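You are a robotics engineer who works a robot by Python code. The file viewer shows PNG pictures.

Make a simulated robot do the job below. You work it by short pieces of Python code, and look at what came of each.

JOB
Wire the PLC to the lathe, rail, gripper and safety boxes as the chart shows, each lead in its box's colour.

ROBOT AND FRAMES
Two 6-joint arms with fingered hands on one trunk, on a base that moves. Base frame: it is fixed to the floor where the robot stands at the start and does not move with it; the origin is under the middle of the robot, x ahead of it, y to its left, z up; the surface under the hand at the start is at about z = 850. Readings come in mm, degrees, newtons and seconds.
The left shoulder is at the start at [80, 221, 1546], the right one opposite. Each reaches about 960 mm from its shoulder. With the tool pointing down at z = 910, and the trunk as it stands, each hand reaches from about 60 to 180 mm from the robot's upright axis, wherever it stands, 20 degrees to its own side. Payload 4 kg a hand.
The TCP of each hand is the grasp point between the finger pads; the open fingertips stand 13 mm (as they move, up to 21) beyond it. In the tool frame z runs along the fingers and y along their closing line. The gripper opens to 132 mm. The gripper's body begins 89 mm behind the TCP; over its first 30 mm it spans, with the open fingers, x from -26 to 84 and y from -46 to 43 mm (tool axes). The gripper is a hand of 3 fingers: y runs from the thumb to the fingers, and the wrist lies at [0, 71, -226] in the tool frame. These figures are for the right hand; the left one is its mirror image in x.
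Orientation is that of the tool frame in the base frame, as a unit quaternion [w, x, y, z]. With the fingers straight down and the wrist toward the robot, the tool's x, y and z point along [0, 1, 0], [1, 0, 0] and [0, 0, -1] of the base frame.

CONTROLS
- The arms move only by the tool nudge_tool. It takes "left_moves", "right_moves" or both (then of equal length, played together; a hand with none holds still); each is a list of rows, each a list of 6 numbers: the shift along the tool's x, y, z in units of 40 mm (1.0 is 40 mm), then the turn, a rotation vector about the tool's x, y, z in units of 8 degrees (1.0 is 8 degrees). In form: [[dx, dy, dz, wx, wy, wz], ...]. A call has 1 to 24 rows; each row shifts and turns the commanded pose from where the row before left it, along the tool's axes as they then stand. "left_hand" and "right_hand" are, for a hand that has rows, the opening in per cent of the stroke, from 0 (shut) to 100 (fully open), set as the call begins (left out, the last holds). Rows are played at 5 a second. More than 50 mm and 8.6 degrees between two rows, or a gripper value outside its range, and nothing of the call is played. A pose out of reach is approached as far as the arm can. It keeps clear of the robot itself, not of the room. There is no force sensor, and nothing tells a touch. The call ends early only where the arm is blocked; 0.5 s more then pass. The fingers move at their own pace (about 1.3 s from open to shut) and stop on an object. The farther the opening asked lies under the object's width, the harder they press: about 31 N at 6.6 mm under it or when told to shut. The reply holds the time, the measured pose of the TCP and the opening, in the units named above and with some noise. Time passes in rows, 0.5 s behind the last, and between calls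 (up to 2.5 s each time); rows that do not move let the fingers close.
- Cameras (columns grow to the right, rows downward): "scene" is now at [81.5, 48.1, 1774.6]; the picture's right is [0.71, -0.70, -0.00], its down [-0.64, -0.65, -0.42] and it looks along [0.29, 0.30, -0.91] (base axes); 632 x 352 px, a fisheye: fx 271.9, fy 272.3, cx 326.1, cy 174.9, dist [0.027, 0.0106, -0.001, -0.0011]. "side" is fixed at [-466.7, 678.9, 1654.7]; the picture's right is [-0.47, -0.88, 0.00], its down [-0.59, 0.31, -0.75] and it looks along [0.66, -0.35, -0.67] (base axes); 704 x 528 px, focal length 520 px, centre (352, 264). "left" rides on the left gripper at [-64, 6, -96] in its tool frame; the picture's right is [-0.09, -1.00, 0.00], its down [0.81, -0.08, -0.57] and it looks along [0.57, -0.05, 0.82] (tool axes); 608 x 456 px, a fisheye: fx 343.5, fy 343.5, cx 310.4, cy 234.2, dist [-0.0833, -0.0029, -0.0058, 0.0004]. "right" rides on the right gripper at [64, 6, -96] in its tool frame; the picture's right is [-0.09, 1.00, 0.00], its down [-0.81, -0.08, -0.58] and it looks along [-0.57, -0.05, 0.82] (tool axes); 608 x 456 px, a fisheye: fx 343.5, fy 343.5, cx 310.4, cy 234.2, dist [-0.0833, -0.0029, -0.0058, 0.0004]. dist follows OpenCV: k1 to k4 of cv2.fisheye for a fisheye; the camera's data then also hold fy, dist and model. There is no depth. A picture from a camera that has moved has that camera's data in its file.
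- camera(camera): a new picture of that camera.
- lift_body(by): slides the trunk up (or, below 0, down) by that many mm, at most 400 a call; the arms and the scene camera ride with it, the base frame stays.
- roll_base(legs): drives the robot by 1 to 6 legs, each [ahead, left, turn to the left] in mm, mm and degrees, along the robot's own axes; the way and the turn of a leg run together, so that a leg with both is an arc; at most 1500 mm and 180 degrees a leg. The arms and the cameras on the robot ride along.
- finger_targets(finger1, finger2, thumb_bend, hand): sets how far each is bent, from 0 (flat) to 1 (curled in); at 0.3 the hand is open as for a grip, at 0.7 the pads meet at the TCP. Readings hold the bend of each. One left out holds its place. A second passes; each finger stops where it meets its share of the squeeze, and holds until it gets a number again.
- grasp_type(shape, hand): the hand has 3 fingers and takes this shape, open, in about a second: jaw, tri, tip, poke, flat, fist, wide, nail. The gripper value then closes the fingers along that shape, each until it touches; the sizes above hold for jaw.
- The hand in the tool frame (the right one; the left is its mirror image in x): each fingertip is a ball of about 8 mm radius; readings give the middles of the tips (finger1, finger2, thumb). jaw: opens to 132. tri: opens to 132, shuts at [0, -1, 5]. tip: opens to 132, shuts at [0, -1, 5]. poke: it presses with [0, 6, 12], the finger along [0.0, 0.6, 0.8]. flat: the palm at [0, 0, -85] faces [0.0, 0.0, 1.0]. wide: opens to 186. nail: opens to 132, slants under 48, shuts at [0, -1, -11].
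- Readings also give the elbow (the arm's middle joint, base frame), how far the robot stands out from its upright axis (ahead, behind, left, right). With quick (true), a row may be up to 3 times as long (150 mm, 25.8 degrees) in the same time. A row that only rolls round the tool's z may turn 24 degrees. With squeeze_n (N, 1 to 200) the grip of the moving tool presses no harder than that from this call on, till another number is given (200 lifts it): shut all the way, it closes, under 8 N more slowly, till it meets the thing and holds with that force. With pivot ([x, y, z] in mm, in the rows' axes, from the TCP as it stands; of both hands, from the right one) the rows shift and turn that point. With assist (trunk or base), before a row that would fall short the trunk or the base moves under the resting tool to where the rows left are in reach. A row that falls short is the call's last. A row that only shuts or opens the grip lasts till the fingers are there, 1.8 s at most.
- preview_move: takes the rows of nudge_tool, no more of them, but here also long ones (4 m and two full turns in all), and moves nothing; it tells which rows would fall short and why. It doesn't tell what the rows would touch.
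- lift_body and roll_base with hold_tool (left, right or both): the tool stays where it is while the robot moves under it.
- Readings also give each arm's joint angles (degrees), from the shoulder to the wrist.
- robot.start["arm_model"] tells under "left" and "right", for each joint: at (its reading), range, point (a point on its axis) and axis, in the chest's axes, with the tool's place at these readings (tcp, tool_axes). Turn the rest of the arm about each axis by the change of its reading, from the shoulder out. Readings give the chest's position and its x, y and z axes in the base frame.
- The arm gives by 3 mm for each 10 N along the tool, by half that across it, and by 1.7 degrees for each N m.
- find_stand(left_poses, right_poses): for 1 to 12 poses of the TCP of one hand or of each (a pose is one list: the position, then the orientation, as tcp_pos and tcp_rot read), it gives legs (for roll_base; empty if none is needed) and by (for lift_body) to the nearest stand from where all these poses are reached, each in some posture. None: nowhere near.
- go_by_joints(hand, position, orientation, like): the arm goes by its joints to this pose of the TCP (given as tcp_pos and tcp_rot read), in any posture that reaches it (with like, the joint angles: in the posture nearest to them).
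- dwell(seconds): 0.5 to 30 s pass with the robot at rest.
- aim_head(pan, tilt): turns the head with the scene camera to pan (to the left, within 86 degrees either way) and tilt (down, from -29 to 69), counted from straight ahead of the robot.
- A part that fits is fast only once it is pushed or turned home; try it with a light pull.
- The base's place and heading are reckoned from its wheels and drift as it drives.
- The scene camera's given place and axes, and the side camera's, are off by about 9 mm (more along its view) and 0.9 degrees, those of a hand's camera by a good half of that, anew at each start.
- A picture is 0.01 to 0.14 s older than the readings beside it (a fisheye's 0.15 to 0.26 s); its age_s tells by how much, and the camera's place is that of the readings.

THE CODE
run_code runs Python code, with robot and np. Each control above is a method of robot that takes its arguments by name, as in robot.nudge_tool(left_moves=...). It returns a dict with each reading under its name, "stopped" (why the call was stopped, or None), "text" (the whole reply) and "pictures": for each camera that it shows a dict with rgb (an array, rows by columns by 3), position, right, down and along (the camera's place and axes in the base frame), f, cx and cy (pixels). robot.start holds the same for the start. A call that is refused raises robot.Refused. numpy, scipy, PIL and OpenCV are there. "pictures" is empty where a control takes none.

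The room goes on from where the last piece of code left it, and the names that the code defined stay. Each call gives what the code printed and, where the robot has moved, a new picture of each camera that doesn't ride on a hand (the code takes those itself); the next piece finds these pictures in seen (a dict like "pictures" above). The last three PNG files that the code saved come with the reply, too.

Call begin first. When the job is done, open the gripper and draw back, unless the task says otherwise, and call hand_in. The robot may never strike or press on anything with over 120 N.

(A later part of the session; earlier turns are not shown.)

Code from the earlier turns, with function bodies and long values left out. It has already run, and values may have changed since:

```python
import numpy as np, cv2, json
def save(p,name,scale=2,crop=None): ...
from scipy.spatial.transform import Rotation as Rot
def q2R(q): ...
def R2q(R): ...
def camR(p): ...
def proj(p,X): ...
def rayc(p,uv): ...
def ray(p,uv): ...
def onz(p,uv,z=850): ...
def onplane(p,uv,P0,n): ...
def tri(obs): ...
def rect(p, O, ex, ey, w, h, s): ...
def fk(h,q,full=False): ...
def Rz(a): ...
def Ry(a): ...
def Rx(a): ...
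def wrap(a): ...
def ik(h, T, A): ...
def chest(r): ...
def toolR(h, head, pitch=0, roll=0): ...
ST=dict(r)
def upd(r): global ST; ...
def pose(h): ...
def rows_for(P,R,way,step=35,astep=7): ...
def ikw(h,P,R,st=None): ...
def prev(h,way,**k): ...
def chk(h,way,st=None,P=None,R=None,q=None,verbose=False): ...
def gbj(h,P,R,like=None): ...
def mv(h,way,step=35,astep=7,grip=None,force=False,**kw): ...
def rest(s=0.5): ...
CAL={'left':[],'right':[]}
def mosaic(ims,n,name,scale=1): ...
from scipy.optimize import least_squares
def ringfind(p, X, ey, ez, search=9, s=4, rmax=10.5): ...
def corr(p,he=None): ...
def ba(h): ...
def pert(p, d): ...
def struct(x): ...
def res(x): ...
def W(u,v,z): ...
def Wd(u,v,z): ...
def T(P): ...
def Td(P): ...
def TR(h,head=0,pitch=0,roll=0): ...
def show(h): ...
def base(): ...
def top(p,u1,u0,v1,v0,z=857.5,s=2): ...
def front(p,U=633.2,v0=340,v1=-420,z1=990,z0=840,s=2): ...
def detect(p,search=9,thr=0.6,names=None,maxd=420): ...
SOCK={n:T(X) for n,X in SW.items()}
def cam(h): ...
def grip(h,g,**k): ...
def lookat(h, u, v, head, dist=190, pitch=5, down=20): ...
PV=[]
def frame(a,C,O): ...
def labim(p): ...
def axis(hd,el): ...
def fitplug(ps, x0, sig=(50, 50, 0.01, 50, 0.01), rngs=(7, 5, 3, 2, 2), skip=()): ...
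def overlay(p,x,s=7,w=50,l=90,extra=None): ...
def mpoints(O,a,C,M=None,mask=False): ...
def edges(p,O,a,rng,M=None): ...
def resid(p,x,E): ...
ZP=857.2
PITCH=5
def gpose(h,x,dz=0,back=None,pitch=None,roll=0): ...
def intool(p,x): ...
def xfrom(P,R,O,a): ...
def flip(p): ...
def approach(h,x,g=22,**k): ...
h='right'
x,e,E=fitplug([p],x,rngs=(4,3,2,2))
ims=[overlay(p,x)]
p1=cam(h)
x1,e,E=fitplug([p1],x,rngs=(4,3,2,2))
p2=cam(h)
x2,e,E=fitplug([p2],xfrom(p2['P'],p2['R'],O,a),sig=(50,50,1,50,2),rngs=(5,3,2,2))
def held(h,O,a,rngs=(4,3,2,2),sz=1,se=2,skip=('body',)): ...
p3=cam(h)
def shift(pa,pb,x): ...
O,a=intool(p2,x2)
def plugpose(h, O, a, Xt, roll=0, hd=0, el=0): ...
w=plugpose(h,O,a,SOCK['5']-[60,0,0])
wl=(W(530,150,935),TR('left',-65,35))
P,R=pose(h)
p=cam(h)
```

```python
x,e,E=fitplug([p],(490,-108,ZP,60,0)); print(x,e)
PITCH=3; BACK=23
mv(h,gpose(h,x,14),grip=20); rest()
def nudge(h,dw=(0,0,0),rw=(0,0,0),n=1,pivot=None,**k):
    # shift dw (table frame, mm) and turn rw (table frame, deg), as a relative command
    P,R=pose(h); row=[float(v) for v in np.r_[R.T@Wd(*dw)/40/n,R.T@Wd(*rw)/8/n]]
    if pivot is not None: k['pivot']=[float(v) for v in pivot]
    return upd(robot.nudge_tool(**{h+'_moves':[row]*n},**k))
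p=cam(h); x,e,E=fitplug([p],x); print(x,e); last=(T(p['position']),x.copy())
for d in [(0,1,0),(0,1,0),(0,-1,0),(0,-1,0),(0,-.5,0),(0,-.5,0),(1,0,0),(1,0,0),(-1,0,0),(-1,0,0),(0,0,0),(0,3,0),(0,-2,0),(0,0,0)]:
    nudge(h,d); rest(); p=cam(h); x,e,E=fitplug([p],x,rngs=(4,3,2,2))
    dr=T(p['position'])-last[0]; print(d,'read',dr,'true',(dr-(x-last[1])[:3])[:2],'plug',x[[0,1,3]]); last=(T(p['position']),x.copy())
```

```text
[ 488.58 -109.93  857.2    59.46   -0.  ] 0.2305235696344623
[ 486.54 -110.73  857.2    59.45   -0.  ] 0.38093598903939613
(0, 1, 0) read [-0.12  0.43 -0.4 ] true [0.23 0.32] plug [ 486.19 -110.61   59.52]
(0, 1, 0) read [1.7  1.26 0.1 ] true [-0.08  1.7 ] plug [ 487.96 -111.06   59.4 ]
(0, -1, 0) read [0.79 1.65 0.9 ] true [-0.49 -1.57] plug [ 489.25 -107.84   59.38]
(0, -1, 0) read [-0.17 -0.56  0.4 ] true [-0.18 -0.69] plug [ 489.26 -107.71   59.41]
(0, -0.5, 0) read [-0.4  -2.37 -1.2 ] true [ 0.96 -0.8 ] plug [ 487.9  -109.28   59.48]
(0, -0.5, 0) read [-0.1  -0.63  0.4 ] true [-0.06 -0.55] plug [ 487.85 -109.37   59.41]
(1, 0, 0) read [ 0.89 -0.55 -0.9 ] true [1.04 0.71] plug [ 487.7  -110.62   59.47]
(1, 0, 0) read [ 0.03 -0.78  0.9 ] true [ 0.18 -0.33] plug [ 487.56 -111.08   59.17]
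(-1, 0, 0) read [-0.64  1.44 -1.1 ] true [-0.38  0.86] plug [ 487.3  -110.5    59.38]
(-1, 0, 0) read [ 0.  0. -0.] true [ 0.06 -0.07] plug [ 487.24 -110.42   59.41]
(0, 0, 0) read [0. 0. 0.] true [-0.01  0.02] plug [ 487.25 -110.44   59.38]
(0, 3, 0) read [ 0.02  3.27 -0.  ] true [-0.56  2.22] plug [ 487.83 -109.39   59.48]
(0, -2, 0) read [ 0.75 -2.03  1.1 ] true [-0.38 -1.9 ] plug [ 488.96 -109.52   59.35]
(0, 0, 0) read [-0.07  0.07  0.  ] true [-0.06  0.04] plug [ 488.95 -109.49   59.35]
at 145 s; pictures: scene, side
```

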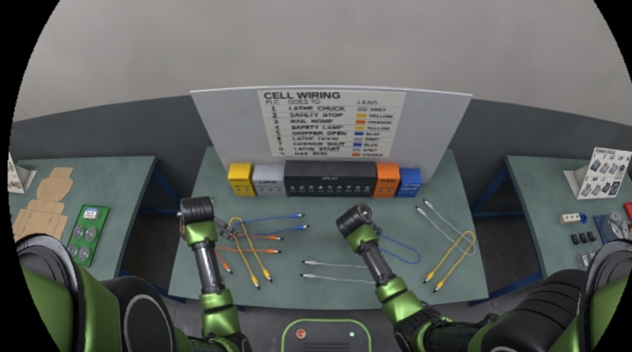

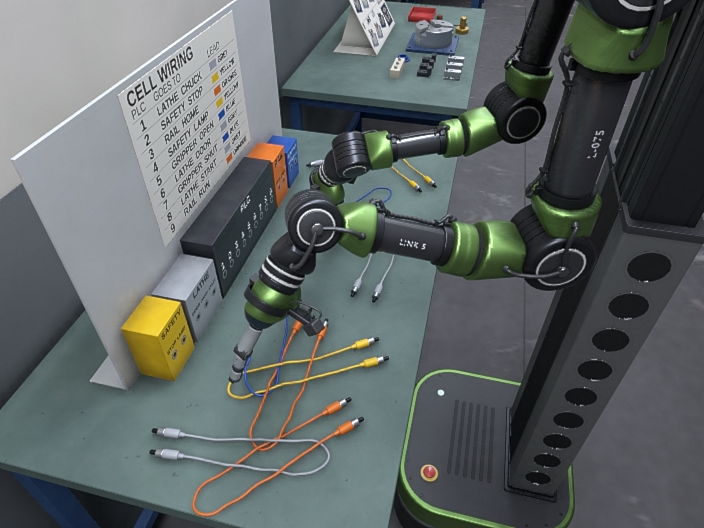

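```python
def rpose(h): return np.array(ST[h+'_tcp_pos'],float),q2R(ST[h+'_tcp_rot'])
EST={}
def resetest(hs=('left','right')):
    for h in hs: P,R=rpose(h); EST[h]=dict(P=P,R=R,var=0.6)
resetest()
def pose(h): return EST[h]['P'].copy(),EST[h]['R'].copy()
def play(h,rows,contact=False,**kw):
    e=EST[h]; P,R=e['P'].copy(),e['R'].copy(); L=0
    for row in rows:
        P=P+R@np.array(row[:3])*40; R=R@Rot.from_rotvec(np.radians(np.array(row[3:])*8)).as_matrix(); L+=np.linalg.norm(row[:3])*40+np.linalg.norm(row[3:])*16
    r=upd(robot.nudge_tool(**{h+'_moves':[[float(v) for v in row] for row in rows]},**kw))
    Pr,Rr=rpose(h); d=Pr-P; e['last']=d
    if r['stopped']: print(r['text']); resetest([h]); raise RuntimeError('stopped')
    if contact or L==0: e.update(P=P,R=R); return r
    if np.linalg.norm(d)>5: print('far off',Td(d)); resetest([h]); return r
    var=e['var']+0.01+min(L/400,0.4); k=var/(var+0.7)
    e.update(P=P+k*d,R=R@Rot.from_rotvec(0.4*Rot.from_matrix(R.T@Rr).as_rotvec()).as_matrix(),var=var*(1-k)); return r
def mv(h,way,step=35,astep=7,grip=None,force=False,**kw):
    if isinstance(way,tuple): way=[way]
    m,j,q=chk(h,way)
    if (m<0.5 or j>25) and not force: raise RuntimeError(f'path bad margin {m} jump {j} {q}')
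    rows=rows_for(*pose(h),way,step,astep)
    for i in range(0,len(rows),24):
        r=play(h,rows[i:i+24],**({h+'_hand':grip} if grip is not None and i==0 else {}),**kw)
    return r
def nudge(h,dw=(0,0,0),n=1,**k):
    P,R=pose(h); return play(h,[np.r_[R.T@Wd(*dw)/40/n,0,0,0]]*n,**k)
def grip(h,g,**k): return play(h,[[0]*6],**{h+'_hand':g},**k)
def cam(h,filt=True):
    p=robot.camera(camera=h)['pictures'][h]
    if h in('left','right'):
        p['h']=h; Pr,Rr=rpose(h); p['P'],p['R']=Pr,Rr; p['Pread']=Pr
        if filt and np.linalg.norm(EST[h]['P']-Pr)<4:
            d=0.8*(EST[h]['P']-Pr); p['P']=Pr+d; p['position']=p['position']+d
        p=corr(p)
    return p
for d in [(0,0,3),(0,0,-3),(0,0,3),(0,0,-3),(0,0,3),(0,0,-3)]:
    nudge(h,d); print(T(rpose(h)[0]),T(pose(h)[0]))
rest(); p=cam(h); x,e,E=fitplug([p],x,rngs=(4,3,2,2)); print(x,e,*intool(p,x))
mv(h,gpose(h,x,3),step=10); rest(); p=cam(h); x,e,E=fitplug([p],x,rngs=(4,3,2,2)); print(x,e,*intool(p,x)); ims=[overlay(p,x)]
for i in range(6):
    nudge(h,(0,0,-1),contact=True); rest(); p=cam(h,False); uv=proj(p,W(*fitplug([p],x,rngs=(4,3,2,2))[0][:3])[None])[0]
    print(T(pose(h)[0]),T(rpose(h)[0]),uv,ST['right_fingertips'])
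save(flip(p),'a.png',2)
```

```text
[ 477.16 -131.05  879.2 ] [ 476.9  -130.28  879.84]
[ 476.85 -128.77  878.  ] [ 476.89 -129.78  877.22]
[ 476.97 -129.34  881.6 ] [ 476.91 -129.67  880.58]
[ 475.72 -130.2   878.  ] [ 476.64 -129.79  877.68]
[ 476.2  -129.09  879.4 ] [ 476.55 -129.65  880.42]
[ 476.07 -128.8   878.7 ] [ 476.47 -129.49  877.66]
[ 488.77 -110.66  857.2    59.35   -0.  ] 0.399530690367411 [-21.25  -1.21  21.81] [-1.   -0.    0.05]
[ 487.11 -108.28  857.2    59.42   -0.  ] 0.47344240317275804 [-24.31   2.14  11.62] [-1.   -0.    0.06]
[ 476.39 -130.7   866.33] [ 476.94 -131.25  866.5 ] [324.02 261.41] [[12.3, 21.5, 5.4], [-12.4, 21.7, 5.1], [0.6, -21.3, 4.6]]
[ 476.39 -130.7   865.33] [ 476.6  -131.02  865.2 ] [323.23 263.78] [[12.3, 21.5, 5.4], [-12.4, 21.7, 5.1], [0.6, -21.3, 4.6]]
[ 476.39 -130.7   864.33] [ 476.54 -130.66  864.8 ] [322.34 263.98] [[12.3, 21.5, 5.4], [-12.4, 21.7, 5.1], [0.6, -21.3, 4.6]]
[ 476.39 -130.7   863.33] [ 476.62 -130.6   865.6 ] [323.54 264.33] [[12.3, 21.5, 5.4], [-12.4, 21.7, 5.1], [0.6, -21.3, 4.6]]
[ 476.39 -130.7   862.33] [ 476.82 -130.82  865.5 ] [323.94 264.49] [[12.3, 21.5, 5.4], [-12.4, 21.7, 5.1], [0.6, -21.3, 4.6]]
[ 476.39 -130.7   861.33] [ 476.82 -130.82  865.5 ] [324.52 264.49] [[12.3, 21.5, 5.4], [-12.4, 21.7, 5.1], [0.6, -21.3, 4.6]]
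at 155 s; pictures: scene, side, a.png
```

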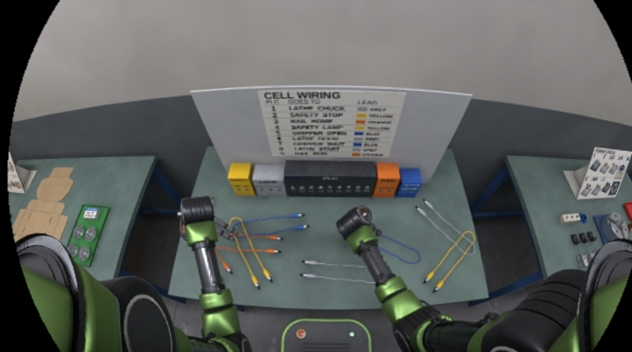

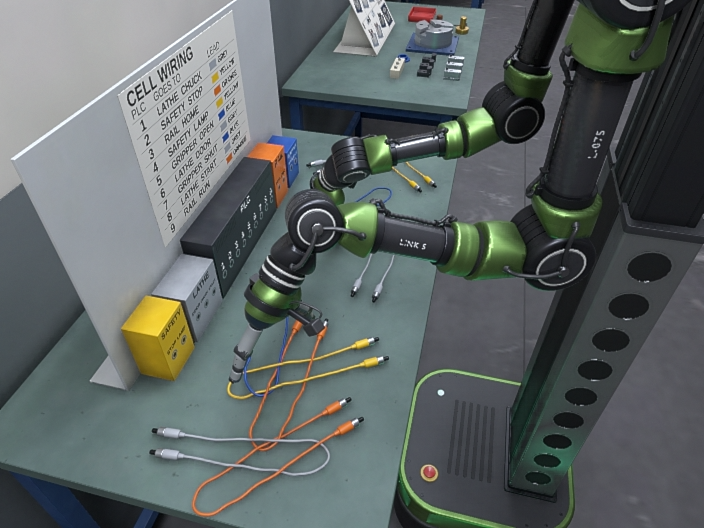

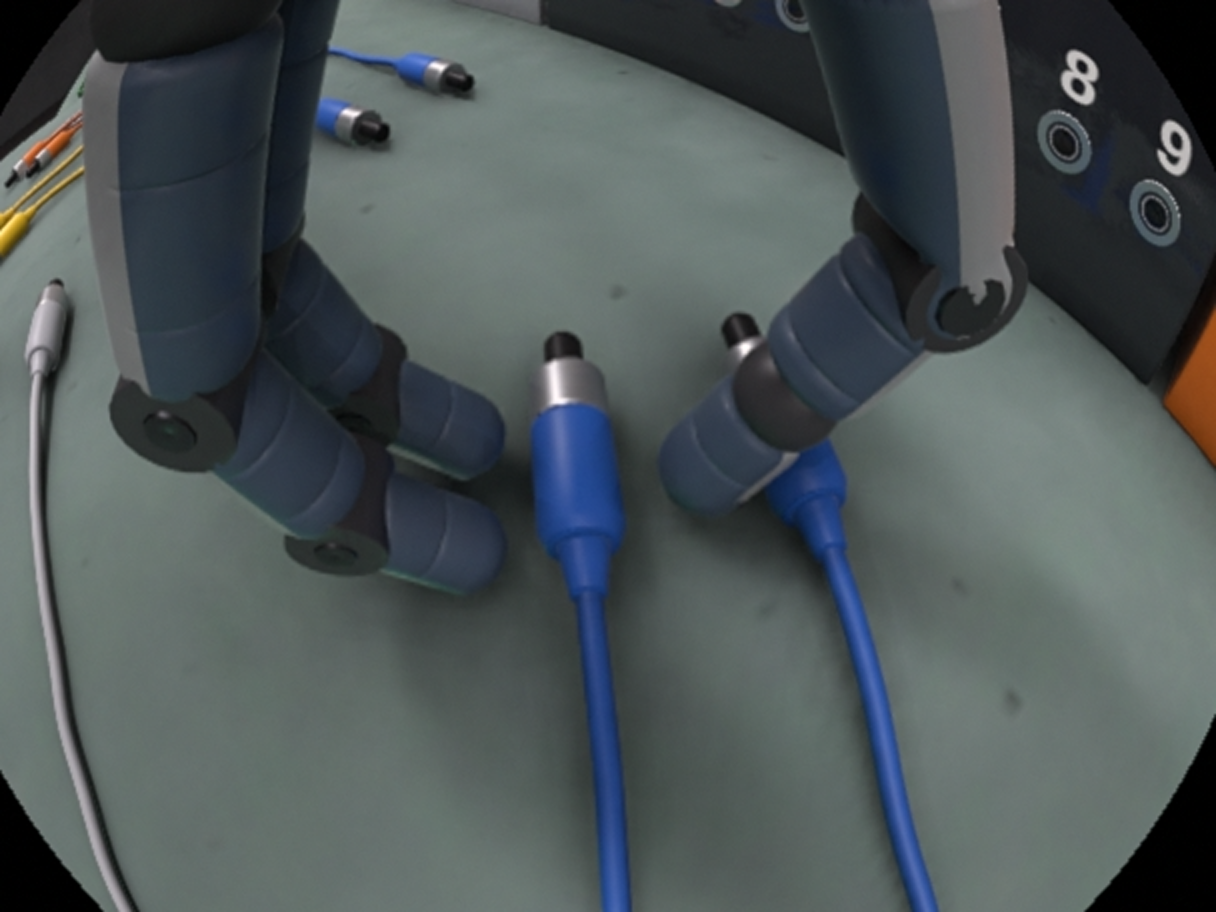

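```python
def setz(p,z):
    d=np.array([0,0,z-p['P'][2]]); return {**p,'P':p['P']+d,'position':p['position']+d}
ZC=865.0
def ontable(h,x):
    p=setz(cam(h,False),ZC); x,e,E=fitplug([p],x,rngs=(5,3,2,2)); O,a=intool(p,x); return p,x,O,a,e
p,x,O,a,e=ontable(h,x); print(x,O,a,e)
sx=1 if h=='left' else -1
d=Td(p['R']@np.array([O[0]-sx*22.5,O[1]+0.3,0])); d[2]=0; print(d)
nudge(h,(0,0,7),contact=True); nudge(h,d,contact=True); nudge(h,(0,0,-6),contact=True); rest()
p,x,O,a,e=ontable(h,x); print(x,O,a,e,T(rpose(h)[0]))
grip(h,0,squeeze_n=10); rest(); p1=cam(h,False); print(T(rpose(h)[0]),ST['right_grip_width'],ST['right_fingertips'])
nudge(h,(0,0,15),n=3); rest(); ps=[cam(h)]; print(T(rpose(h)[0]),ST['right_grip_width'],ST['right_fingertips'])
for i in range(3):
    rest(3); ps.append(cam(h)); print(shift(ps[0],ps[-1],xfrom(ps[0]['P'],ps[0]['R'],O,a)),ST['right_grip_width'],ST['right_fingertips'])
mosaic([flip(q)[130:340,190:400] for q in [p,p1,ps[0],ps[-1]]],2,'b.png',3)
```

```text
[ 488.27 -109.87  857.2    59.6    -0.  ] [-23.45   0.9    8.95] [-1.    0.01  0.05] 0.5835574481441103
[-0.54  1.43  0.  ]
[ 487.55 -112.32  857.2    59.39   -0.  ] [-18.45  -0.81   8.7 ] [-1.    0.01  0.05] 0.3448794181910731 [ 477.17 -128.08  865.3 ]
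[ 476.91 -127.64  865.  ] 11.5 [[12.0, 13.2, 4.5], [-13.1, 12.8, 5.1], [0.6, -12.7, 3.6]]
[ 476.72 -128.62  878.4 ] 11.7 [[12.0, 13.7, 4.8], [-11.4, 11.4, 4.7], [0.6, -12.7, 3.6]]
[-0.06 -0.01  1.  ] 11.7 [[12.0, 13.7, 4.8], [-11.4, 11.4, 4.7], [0.6, -12.7, 3.6]]
[-0.06 -0.    1.  ] 11.7 [[12.0, 13.7, 4.8], [-11.4, 11.4, 4.7], [0.6, -12.7, 3.6]]
[-1.01  0.1   1.  ] 11.3 [[11.7, 13.3, 3.6], [-11.4, 11.4, 4.7], [-1.0, -13.5, 4.1]]
at 169 s; pictures: scene, side, b.png
```

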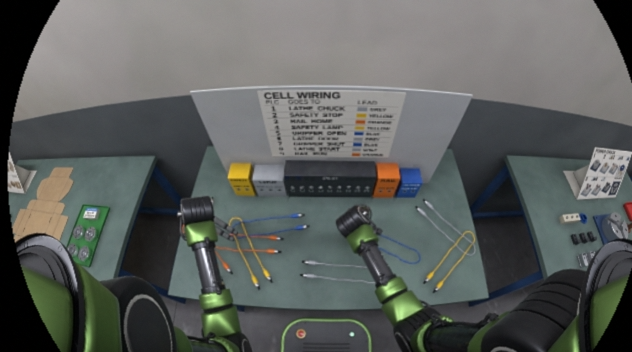

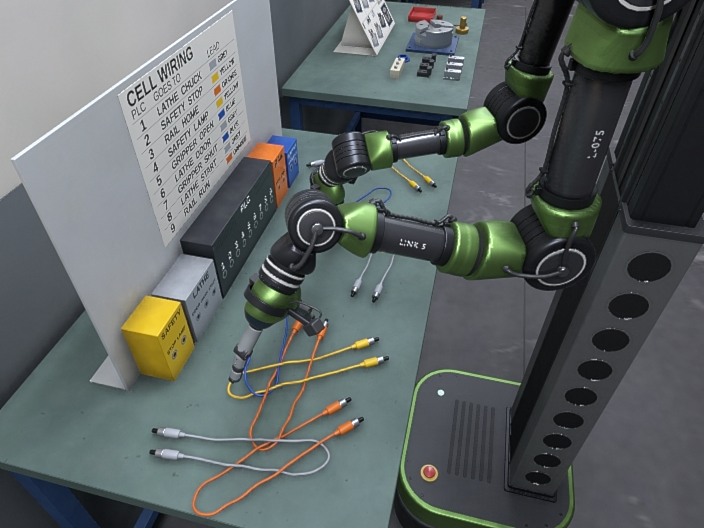

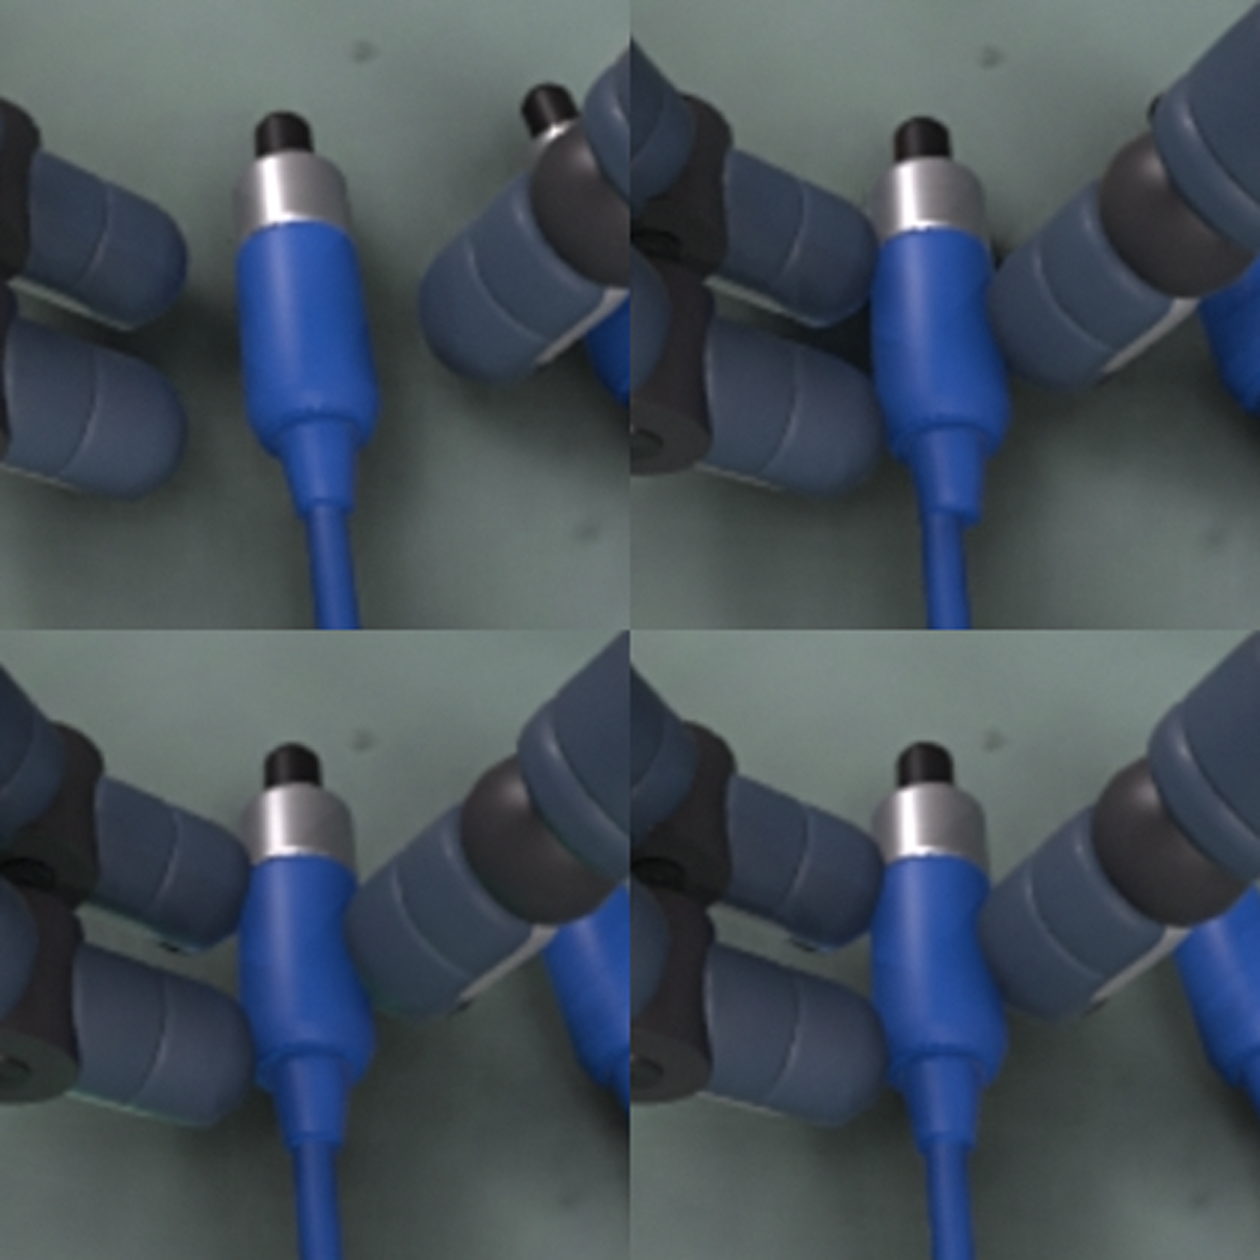

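```python
print(T(pose(h)[0]),T(rpose(h)[0]))
P,R=pose(h); nudge(h,(0,0,865.3-P[2]),n=3,contact=True); grip(h,18); nudge(h,(0,0,-1.3),contact=True); rest()
def centre(h,x,back=23,n=5,tol=0.6):
    sx=1 if h=='left' else -1
    for i in range(n):
        p,x,O,a,e=ontable(h,x); print(' O',O,'a',a,'e %.2f'%e,'cmd',T(pose(h)[0]),'read',T(rpose(h)[0]))
        dt=np.array([O[0]-sx*back,O[1]+0.3,0])
        if abs(dt[0])<tol and abs(dt[1])<1.2: break
        if i==n-1: print('not centred'); break
        d=Td(p['R']@dt); d[2]=0; print('   move',d); nudge(h,d*0.8,n=2,contact=True); rest()
    return p,x,O,a
p,x,O,a=centre(h,x); save(overlay(p,x),'a.png',1.5)
```

```text
[ 475.97 -129.13  877.53] [ 476.72 -128.62  878.3 ]
 O [-20.74   0.11   8.82] a [-1.   -0.03  0.05] e 0.33 cmd [ 475.97 -129.13  864.  ] read [ 477.73 -129.73  865.3 ]
   move [-1.51 -1.73  0.  ]
 O [-22.53  -1.07   8.9 ] a [-1.   -0.03  0.05] e 0.35 cmd [ 474.76 -130.51  864.  ] read [ 475.44 -130.04  865.7 ]
at 174 s; pictures: scene, side, a.png
```

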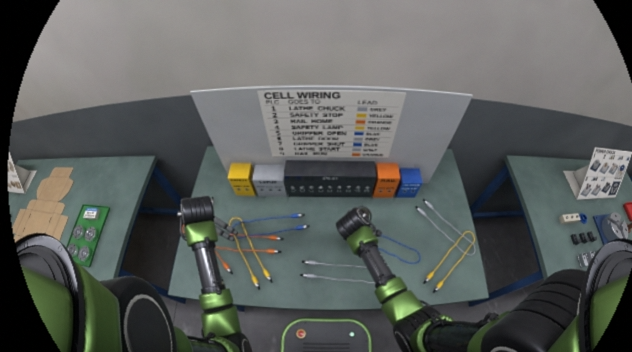

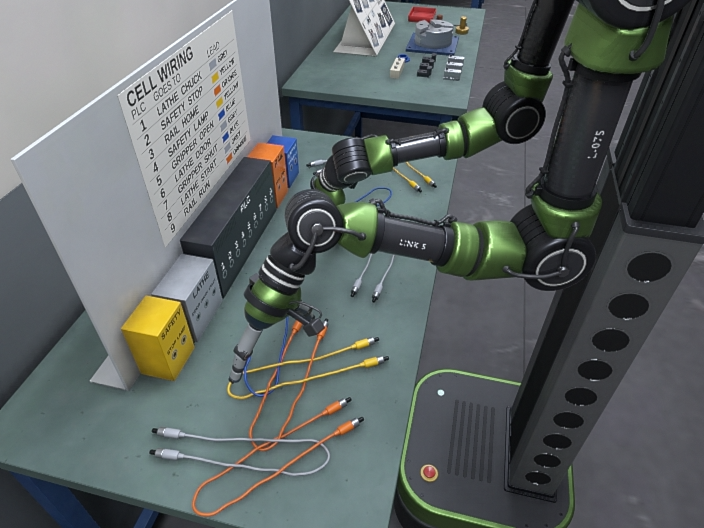

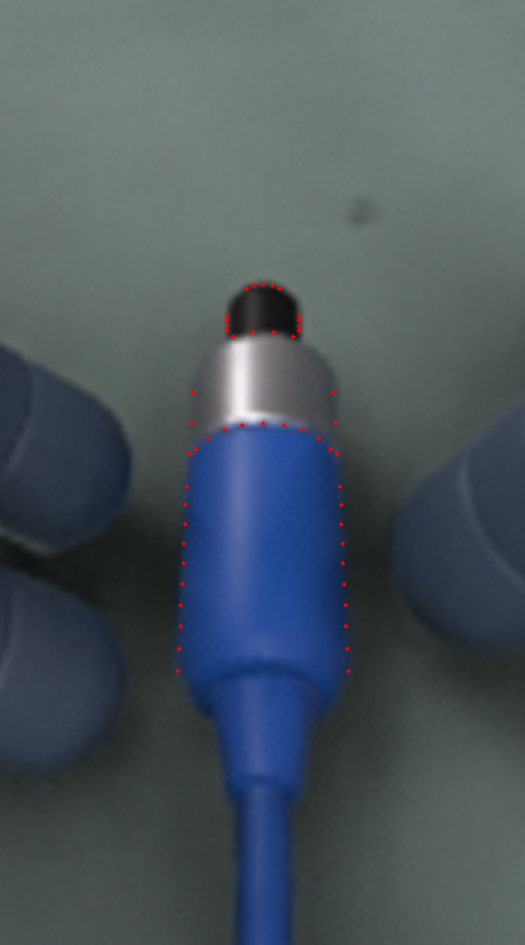

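```python
nudge(h,(0,0,-1),contact=True); grip(h,0,squeeze_n=10); rest()
p1=setz(cam(h,False),ZC-0.3); x1,e,E=fitplug([p1],x,rngs=(4,3,2,2)); print(intool(p1,x1),e,ST['right_grip_width'],ST['right_fingertips'])
O,a=intool(p1,x1)
nudge(h,(0,0,24),n=4); nudge(h,(0,0,70),n=4); rest(); p2=cam(h); print(shift(p1,p2,x1),ST['right_grip_width'])
def trunk(by,**k):
    r=upd(robot.lift_body(by=float(by),**k)); rest(); resetest(); return r
trunk(-45); show('left'); show(h)
w=plugpose(h,O,a,SOCK['5']-[40,0,0]); print(chk(h,[w,plugpose(h,O,a,SOCK['5']+[6,0,0])]))
mv(h,plugpose(h,O,a,SOCK['5']-[90,0,-10]),step=20,astep=5); mv(h,w,step=15); rest()
def pnp(p,sp=1.0,sr=0.15,search=6,names=None,thr=0.65):
    o=detect(p,search=search,thr=thr,names=names,maxd=330)
    if not o: return p,o,None
    X=np.array([W(*SOCK[n]) for n in o]); uv=np.array([v[0] for v in o.values()])
    s=least_squares(lambda d:np.r_[((proj(pert(p,d),X)-uv)/0.2).ravel(),d[:3]/sp,d[3:]/sr],np.zeros(6),loss='soft_l1')
    q=pert(p,s.x); q['P']=p['P']+s.x[:3]; q['R']=Rot.from_rotvec(np.radians(s.x[3:])).as_matrix()@p['R']
    sd=np.sqrt(np.diag(np.linalg.inv(s.jac.T@s.jac)))
    return q,o,dict(d=Td(s.x[:3]),r=Td(s.x[3:]),rms=round(float(s.fun[:-6].std()*0.2),2),sd=sd[:3])
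p3=cam(h); q,o,inf=pnp(p3); print(list(o),inf,shift(p1,p3,x1),xfrom(q['P'],q['R'],O,a)-np.r_[SOCK['5'],0,0])
save(flip(p3),'a.png',2)
```

```text
(array([-23.77,  -0.88,   8.66]), array([-1.  , -0.06,  0.05])) 0.9324150482282995 10.6 [[11.8, 14.4, 4.0], [-11.4, 13.1, 5.5], [0.1, -11.9, 4.1]]
[0.14 0.14 0.99] 10.5
left UVZ [430.09 331.23 965.4 ] head -25.2 z [ 0.15 -0.07 -0.99] grip 131.8 q [18.1, -9.0, 0.0, 115.9, -23.4, -73.0, -130.0]
right UVZ [ 475.34 -130.67  911.3 ] head 59.1 z [ 0.03  0.04 -1.  ] grip 10.9 q [-23.9, -0.9, 0.0, 99.3, -31.7, -73.4, -121.5]
(11.9, 7.7, array([-27.91,  44.95,   0.  ,  28.99, -37.13, -90.58, -59.37]))
['4', '5', '6', '9', 'HOME'] {'d': array([-0.57, -0.61, -0.33]), 'r': array([-0.01,  0.01, -0.01]), 'rms': 0.07, 'sd': array([0.11, 0.21, 0.23])} [-8.47  1.6   0.68] [-40.95  -0.48  -0.19   0.26   0.01]
at 185 s; pictures: scene, side, a.png
```

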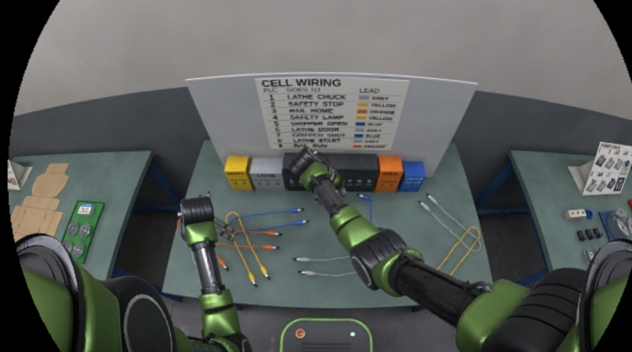

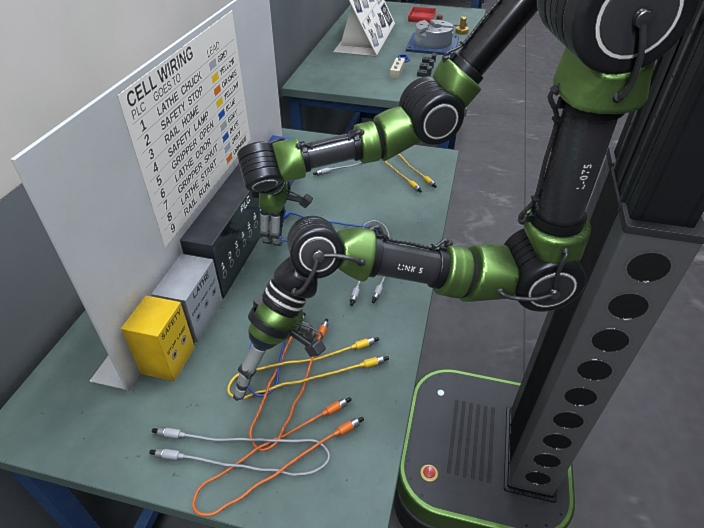

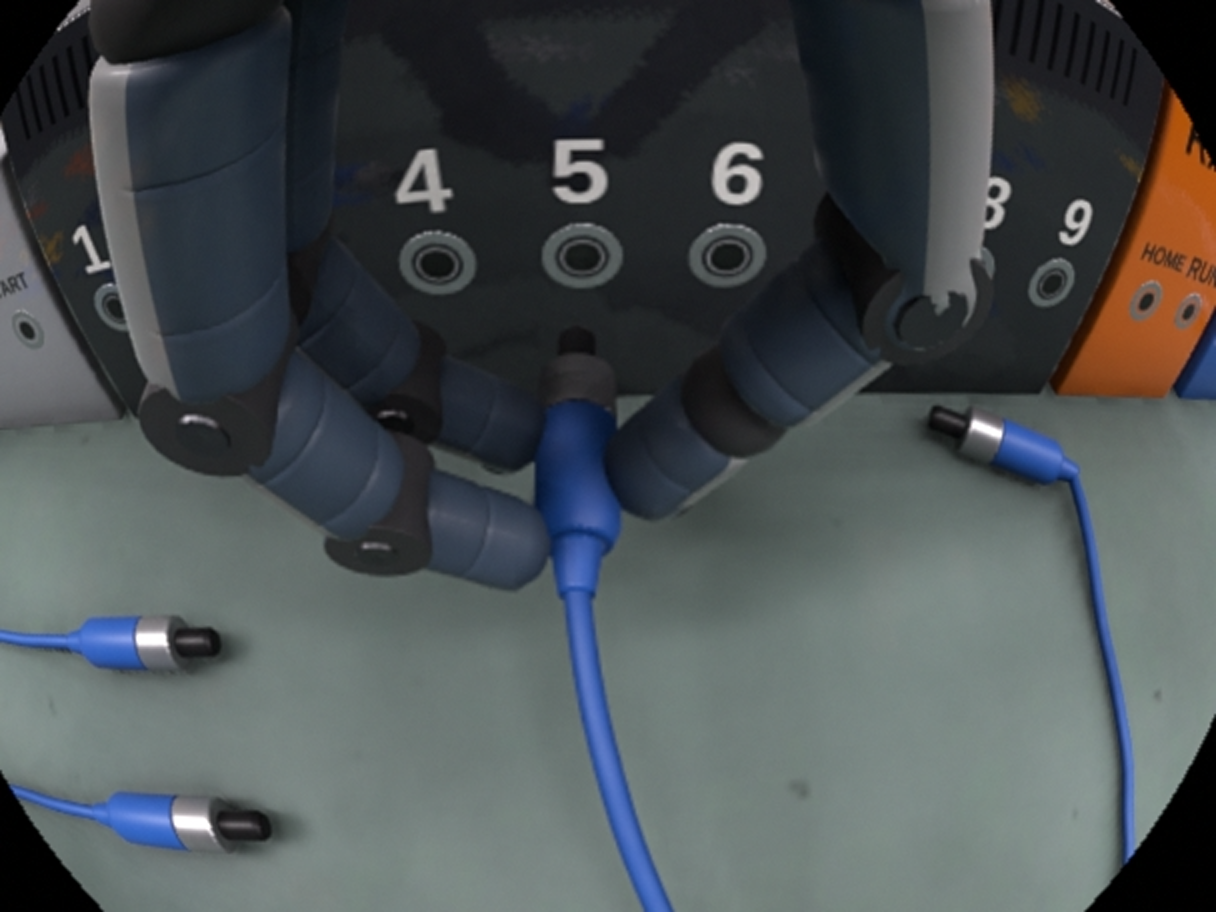

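```python
def boost(im,g=0.6): return (255*(np.asarray(im)/255.)**g).astype(np.uint8)
x3,e,E=fitplug([q],xfrom(q['P'],q['R'],O,a),sig=(50,50,0.01,50,0.01),rngs=(5,3,2,2),skip=('body','ring')); print(x3,e,intool(q,x3),ST['right_grip_width'],ST['right_fingertips'])
mosaic([boost(flip(k)[130:340,190:400]) for k in [p1,p2,p3]],3,'b.png',2.6)
mosaic([overlay(p1,x1),boost(overlay(q,x3))],2,'a.png',1.5)
save(top(q,640,440,60,-260,s=3),'c.png',1)
```

```text
[593.31 -38.19 899.98  -1.08   0.01] 0.3495938706716985 (array([-24.97,   1.22,   8.72]), array([-1.  , -0.09,  0.05])) 11.0 [[11.8, 14.4, 4.0], [-11.4, 13.1, 5.5], [0.1, -11.9, 4.1]]
at 185 s; pictures: b.png, a.png, c.png
```

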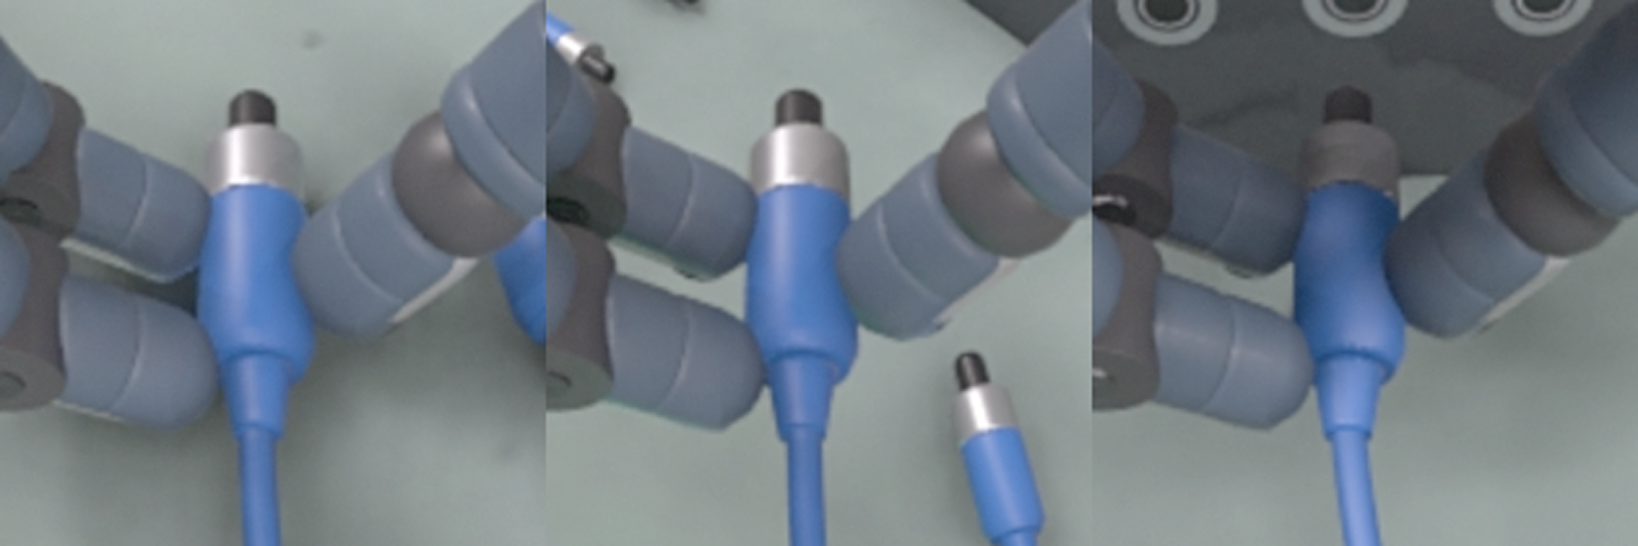

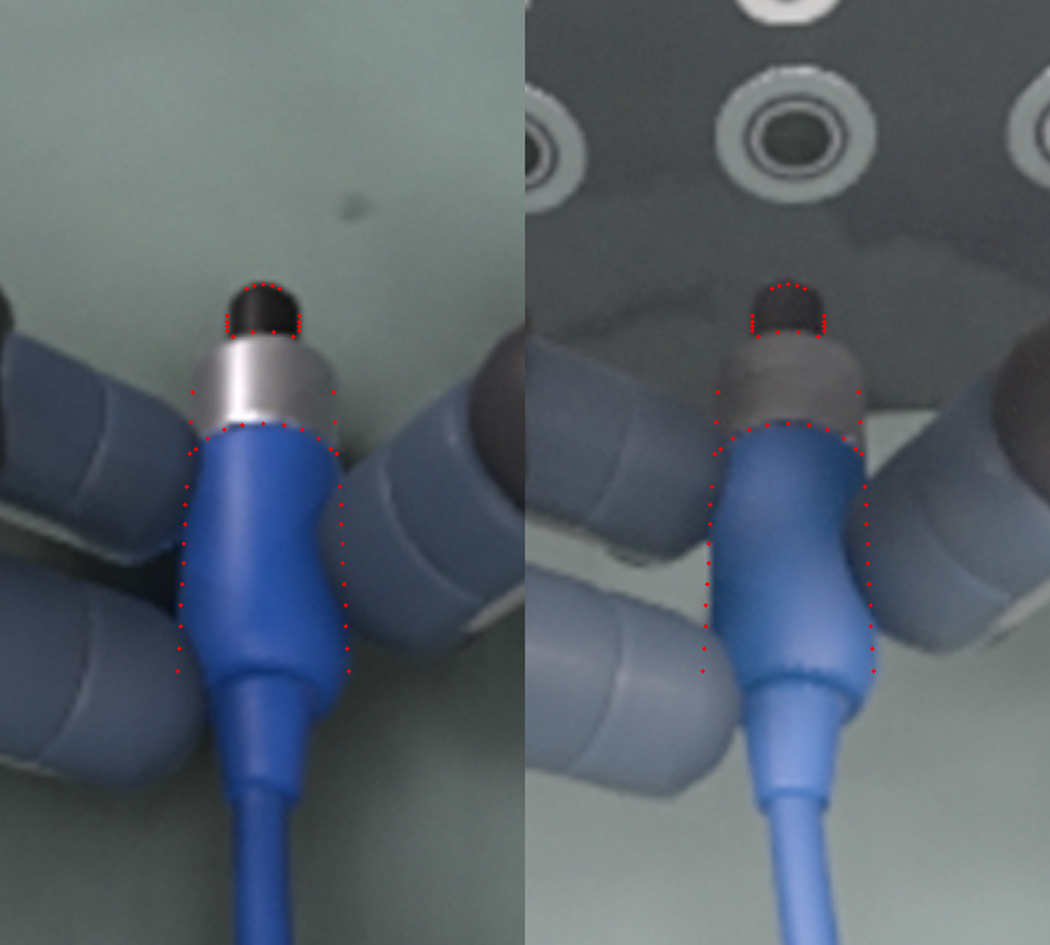

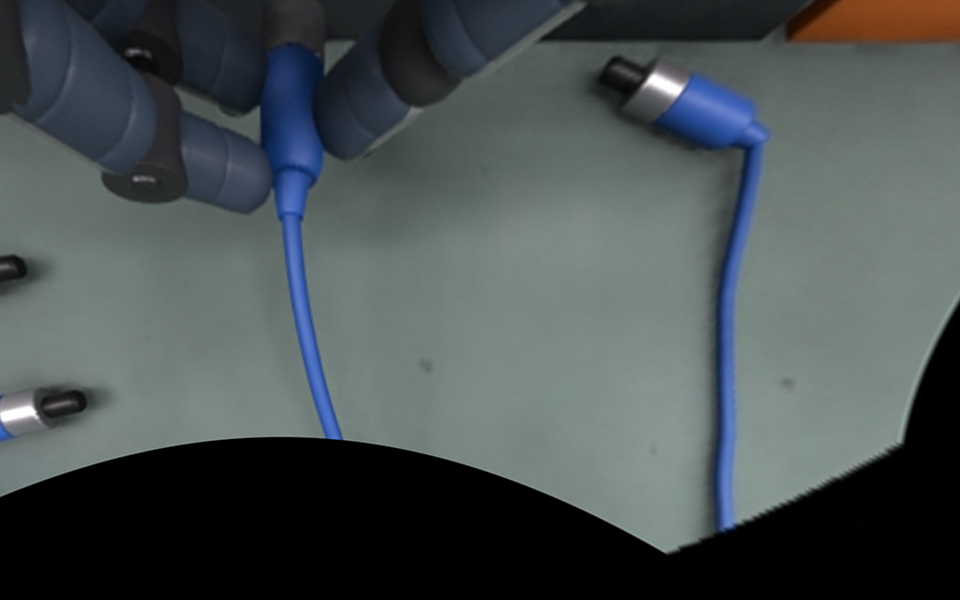

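```python
MOUNT={}
for hh in('right','left'):
    A=np.array([k['R'].T@(k['position']-k['P']) for k in CAL[hh]]); Rm=Rot.from_matrix([k['R'].T@camR(k).T for k in CAL[hh]])
    print(hh,A.mean(0),A.std(0),np.degrees((Rm*Rm.mean().inv()).as_rotvec()).std(0)); print(A)
    MOUNT[hh]=(A.mean(0),Rm.mean().as_matrix())
for k in PV+[p1,p2,p3]:
    print(k['R'].T@(k['raw'][0]-k.get('Pread',k['P'])),k['R'].T@(k['position']-k['P']))
```

```text
right [ 63.9    5.95 -96.5 ] [0.76 0.8  0.77] [0.09 0.07 0.08]
[[ 63.97   6.32 -96.02]
 [ 64.73   5.28 -97.26]
 [ 63.29   5.55 -96.18]
 [ 62.47   6.31 -95.25]
 [ 63.77   7.95 -97.28]
 [ 63.15   6.66 -96.64]
 [ 64.51   5.53 -97.43]
 [ 64.01   5.47 -97.01]
 [ 65.4    5.69 -95.04]
 [ 63.79   4.92 -96.78]
 [ 63.76   5.73 -96.63]]
left [-63.62   5.41 -95.73] [0.79 0.68 0.74] [0.07 0.1  0.04]
[[-62.87   4.47 -95.44]
 [-63.49   5.2  -96.73]
 [-63.49   5.78 -95.88]
 [-63.94   5.77 -94.67]
 [-63.83   5.66 -95.28]
 [-65.19   5.31 -94.66]
 [-64.49   6.16 -96.52]
 [-62.93   6.3  -95.49]
 [-63.24   5.15 -96.41]
 [-64.14   3.92 -96.76]
 [-62.2    5.8  -95.21]]
[ 65.63   5.7  -96.94] [ 65.24   3.77 -93.1 ]
[ 63.72   5.8  -95.8 ] [ 63.33   3.88 -91.96]
[ 62.43   5.27 -95.84] [ 62.04   3.33 -92.01]
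[ 63.51   6.39 -96.66] [ 63.12   4.47 -92.82]
[ 62.64   5.12 -96.07] [ 62.26   3.19 -92.23]
[ 64.4    6.19 -97.17] [ 64.29   4.06 -93.72]
[ 61.88   7.66 -96.26] [ 61.82   5.73 -92.73]
at 185 s; pictures: none, as the robot has not moved
```

```python
MOUNT={'right':(np.array([63.8,5.7,-96.1]),MOUNT['right'][1]),'left':(np.array([-63.8,5.7,-96.1]),MOUNT['left'][1])}
def attach(p,P,R):
    m,Rm=MOUNT[p['h']]; q={**p,'P':np.array(P),'R':R,'raw':(P+R@m,(R@Rm).T)}; return corr(q)
def ravg(Rs,w): return Rot.from_matrix(Rs).mean(weights=w).as_matrix()
def cam(h,filt=True):
    p=robot.camera(camera=h)['pictures'][h]
    if h not in('left','right'): return p
    p['h']=h; Pr,Rr=rpose(h); m,Rm=MOUNT[h]; Rc=camR(p).T@Rm.T; Pc=p['position']-Rc@m
    P=(Pr+Pc)/2; R=ravg([Rr,Rc],[1,2])
    if filt and np.linalg.norm(EST[h]['P']-P)<3:
        w=0.3/(0.3+EST[h]['var']+0.1); P=P+w*(EST[h]['P']-P); R=ravg([R,EST[h]['R']],[3,1])
    return attach(p,P,R)
def setz(p,z): P=p['P'].copy(); P[2]=z; return attach(p,P,p['R'])
p1=setz(attach(p1,p1['P'],p1['R']),ZC-0.3); x1,e,E=fitplug([p1],x1,rngs=(5,3,2,2),skip=('body',)); O,a=intool(p1,x1); print(O,a,e)
def inhand(p,O,a,sz=0.01,se=0.01,skip=('body',),rngs=(5,3,2,2),sh=50):
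    x,e,E=fitplug([p],xfrom(p['P'],p['R'],O,a),sig=(50,50,sz,sh,se),rngs=rngs,skip=skip); return (*intool(p,x),x,e)
for k in(p2,p3):
    k=attach(k,k['P'],k['R']); print(inhand(k,O,a)); print(inhand(k,O,a,skip=()))
p=cam(h); q,o,inf=pnp(p); O2,a2,x,e=inhand(q,O,a); print(inf,O2,a2,x-np.r_[SOCK['5'],0,0])
```

```text
[-22.44  -0.28   8.6 ] [-1.   -0.06  0.05] 0.3068197388581835
(array([-22.5 ,  -0.35,   8.6 ]), array([-1.  , -0.07,  0.05]), array([ 486.73, -111.16,  949.49,   54.96,    0.16]), 0.3709643005425229)
(array([-22.48,  -0.38,   8.6 ]), array([-1.  , -0.07,  0.05]), array([ 486.75, -111.19,  949.49,   55.  ,    0.16]), 0.8153219297945977)
(array([-22.7 ,  -0.75,   8.61]), array([-1.  , -0.08,  0.05]), array([591.76, -39.7 , 900.32,  -0.93,   0.02]), 0.38435732447616416)
(array([-22.72,  -0.79,   8.61]), array([-1.  , -0.08,  0.05]), array([591.78, -39.74, 900.31,  -0.57,   0.02]), 0.7354974263911568)
{'d': array([0.63, 0.85, 0.05]), 'r': array([-0.02, -0.  ,  0.07]), 'rms': 0.08, 'sd': array([0.11, 0.22, 0.23])} [-22.7   -0.75   8.61] [-1.   -0.08  0.05] [-40.53   1.65   0.52  -0.86   0.04]
at 185 s; pictures: none, as the robot has not moved
```

```python
def measure(h,n,O,a,refit=True,**k):
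    p=cam(h); q,o,inf=pnp(p,**k)
    if refit: O,a,x,e=inhand(q,O,a)
    else: x=xfrom(q['P'],q['R'],O,a); e=0
    err=x-np.r_[SOCK[n],0,0]
    print(n,'err',err,'O',O,'a',a[1:],'e %.2f'%e,'socks',list(o),inf and (inf['d'],inf['rms'],inf['sd']),'w',ST[h+'_grip_width'])
    return q,x,err,O,a
def turnshift(h,O,dw,hd=0,el=0,n=1,**k):
    # shift the plug's ring front by dw and turn about it
    P,R=pose(h); Rd=Rot.from_rotvec(np.radians(Wd(0,-el,hd))).as_matrix(); R1=Rd@R; P1=P+R@O+Wd(*dw)-R1@O
    L=max(np.linalg.norm(P1-P),1e-6)
    return play(h,rows_for(P,R,[(P1,R1)],step=L/n+1e-6),**k)
n='5'; err=x-np.r_[SOCK[n],0,0]; O,a=O2,a2
turnshift(h,O,[-24-err[0],-err[1],-err[2]],-err[3],n=3); rest()
q,x,err,O,a=measure(h,n,O,a); ims=[boost(flip(q)[60:340,150:450])]
for i in range(2):
    turnshift(h,O,[-17-err[0],-err[1],-err[2]],n=2); rest()
    q,x,err,O,a=measure(h,n,O,a); ims.append(boost(flip(q)[60:340,150:450]))
mosaic(ims,3,'b.png',1.8); save(boost(overlay(q,x)),'a.png',1.5)
```

```text
5 err [-24.64  -0.11   0.1    0.53   0.  ] O [-22.42  -0.86   8.6 ] a [-0.07  0.05] e 0.53 socks ['1', '5', '9', 'HOME'] (array([1.07, 0.33, 0.35]), 0.1, array([0.1 , 0.12, 0.16])) w 10.7
5 err [-16.85  -0.55   0.11   0.43  -0.  ] O [-22.46  -0.86   8.6 ] a [-0.07  0.05] e 0.56 socks ['1', '8', '9', 'HOME'] (array([ 0.35, -0.06,  0.33]), 0.07, array([0.2 , 0.17, 0.15])) w 10.7
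5 err [-16.75  -0.45   0.13   0.42   0.02] O [-22.46  -0.88   8.6 ] a [-0.07  0.05] e 0.53 socks ['1', '8', '9', 'HOME'] (array([ 0.52, -0.27,  0.37]), 0.09, array([0.2 , 0.17, 0.15])) w 10.7
at 189 s; pictures: scene, side, b.png, a.png
```

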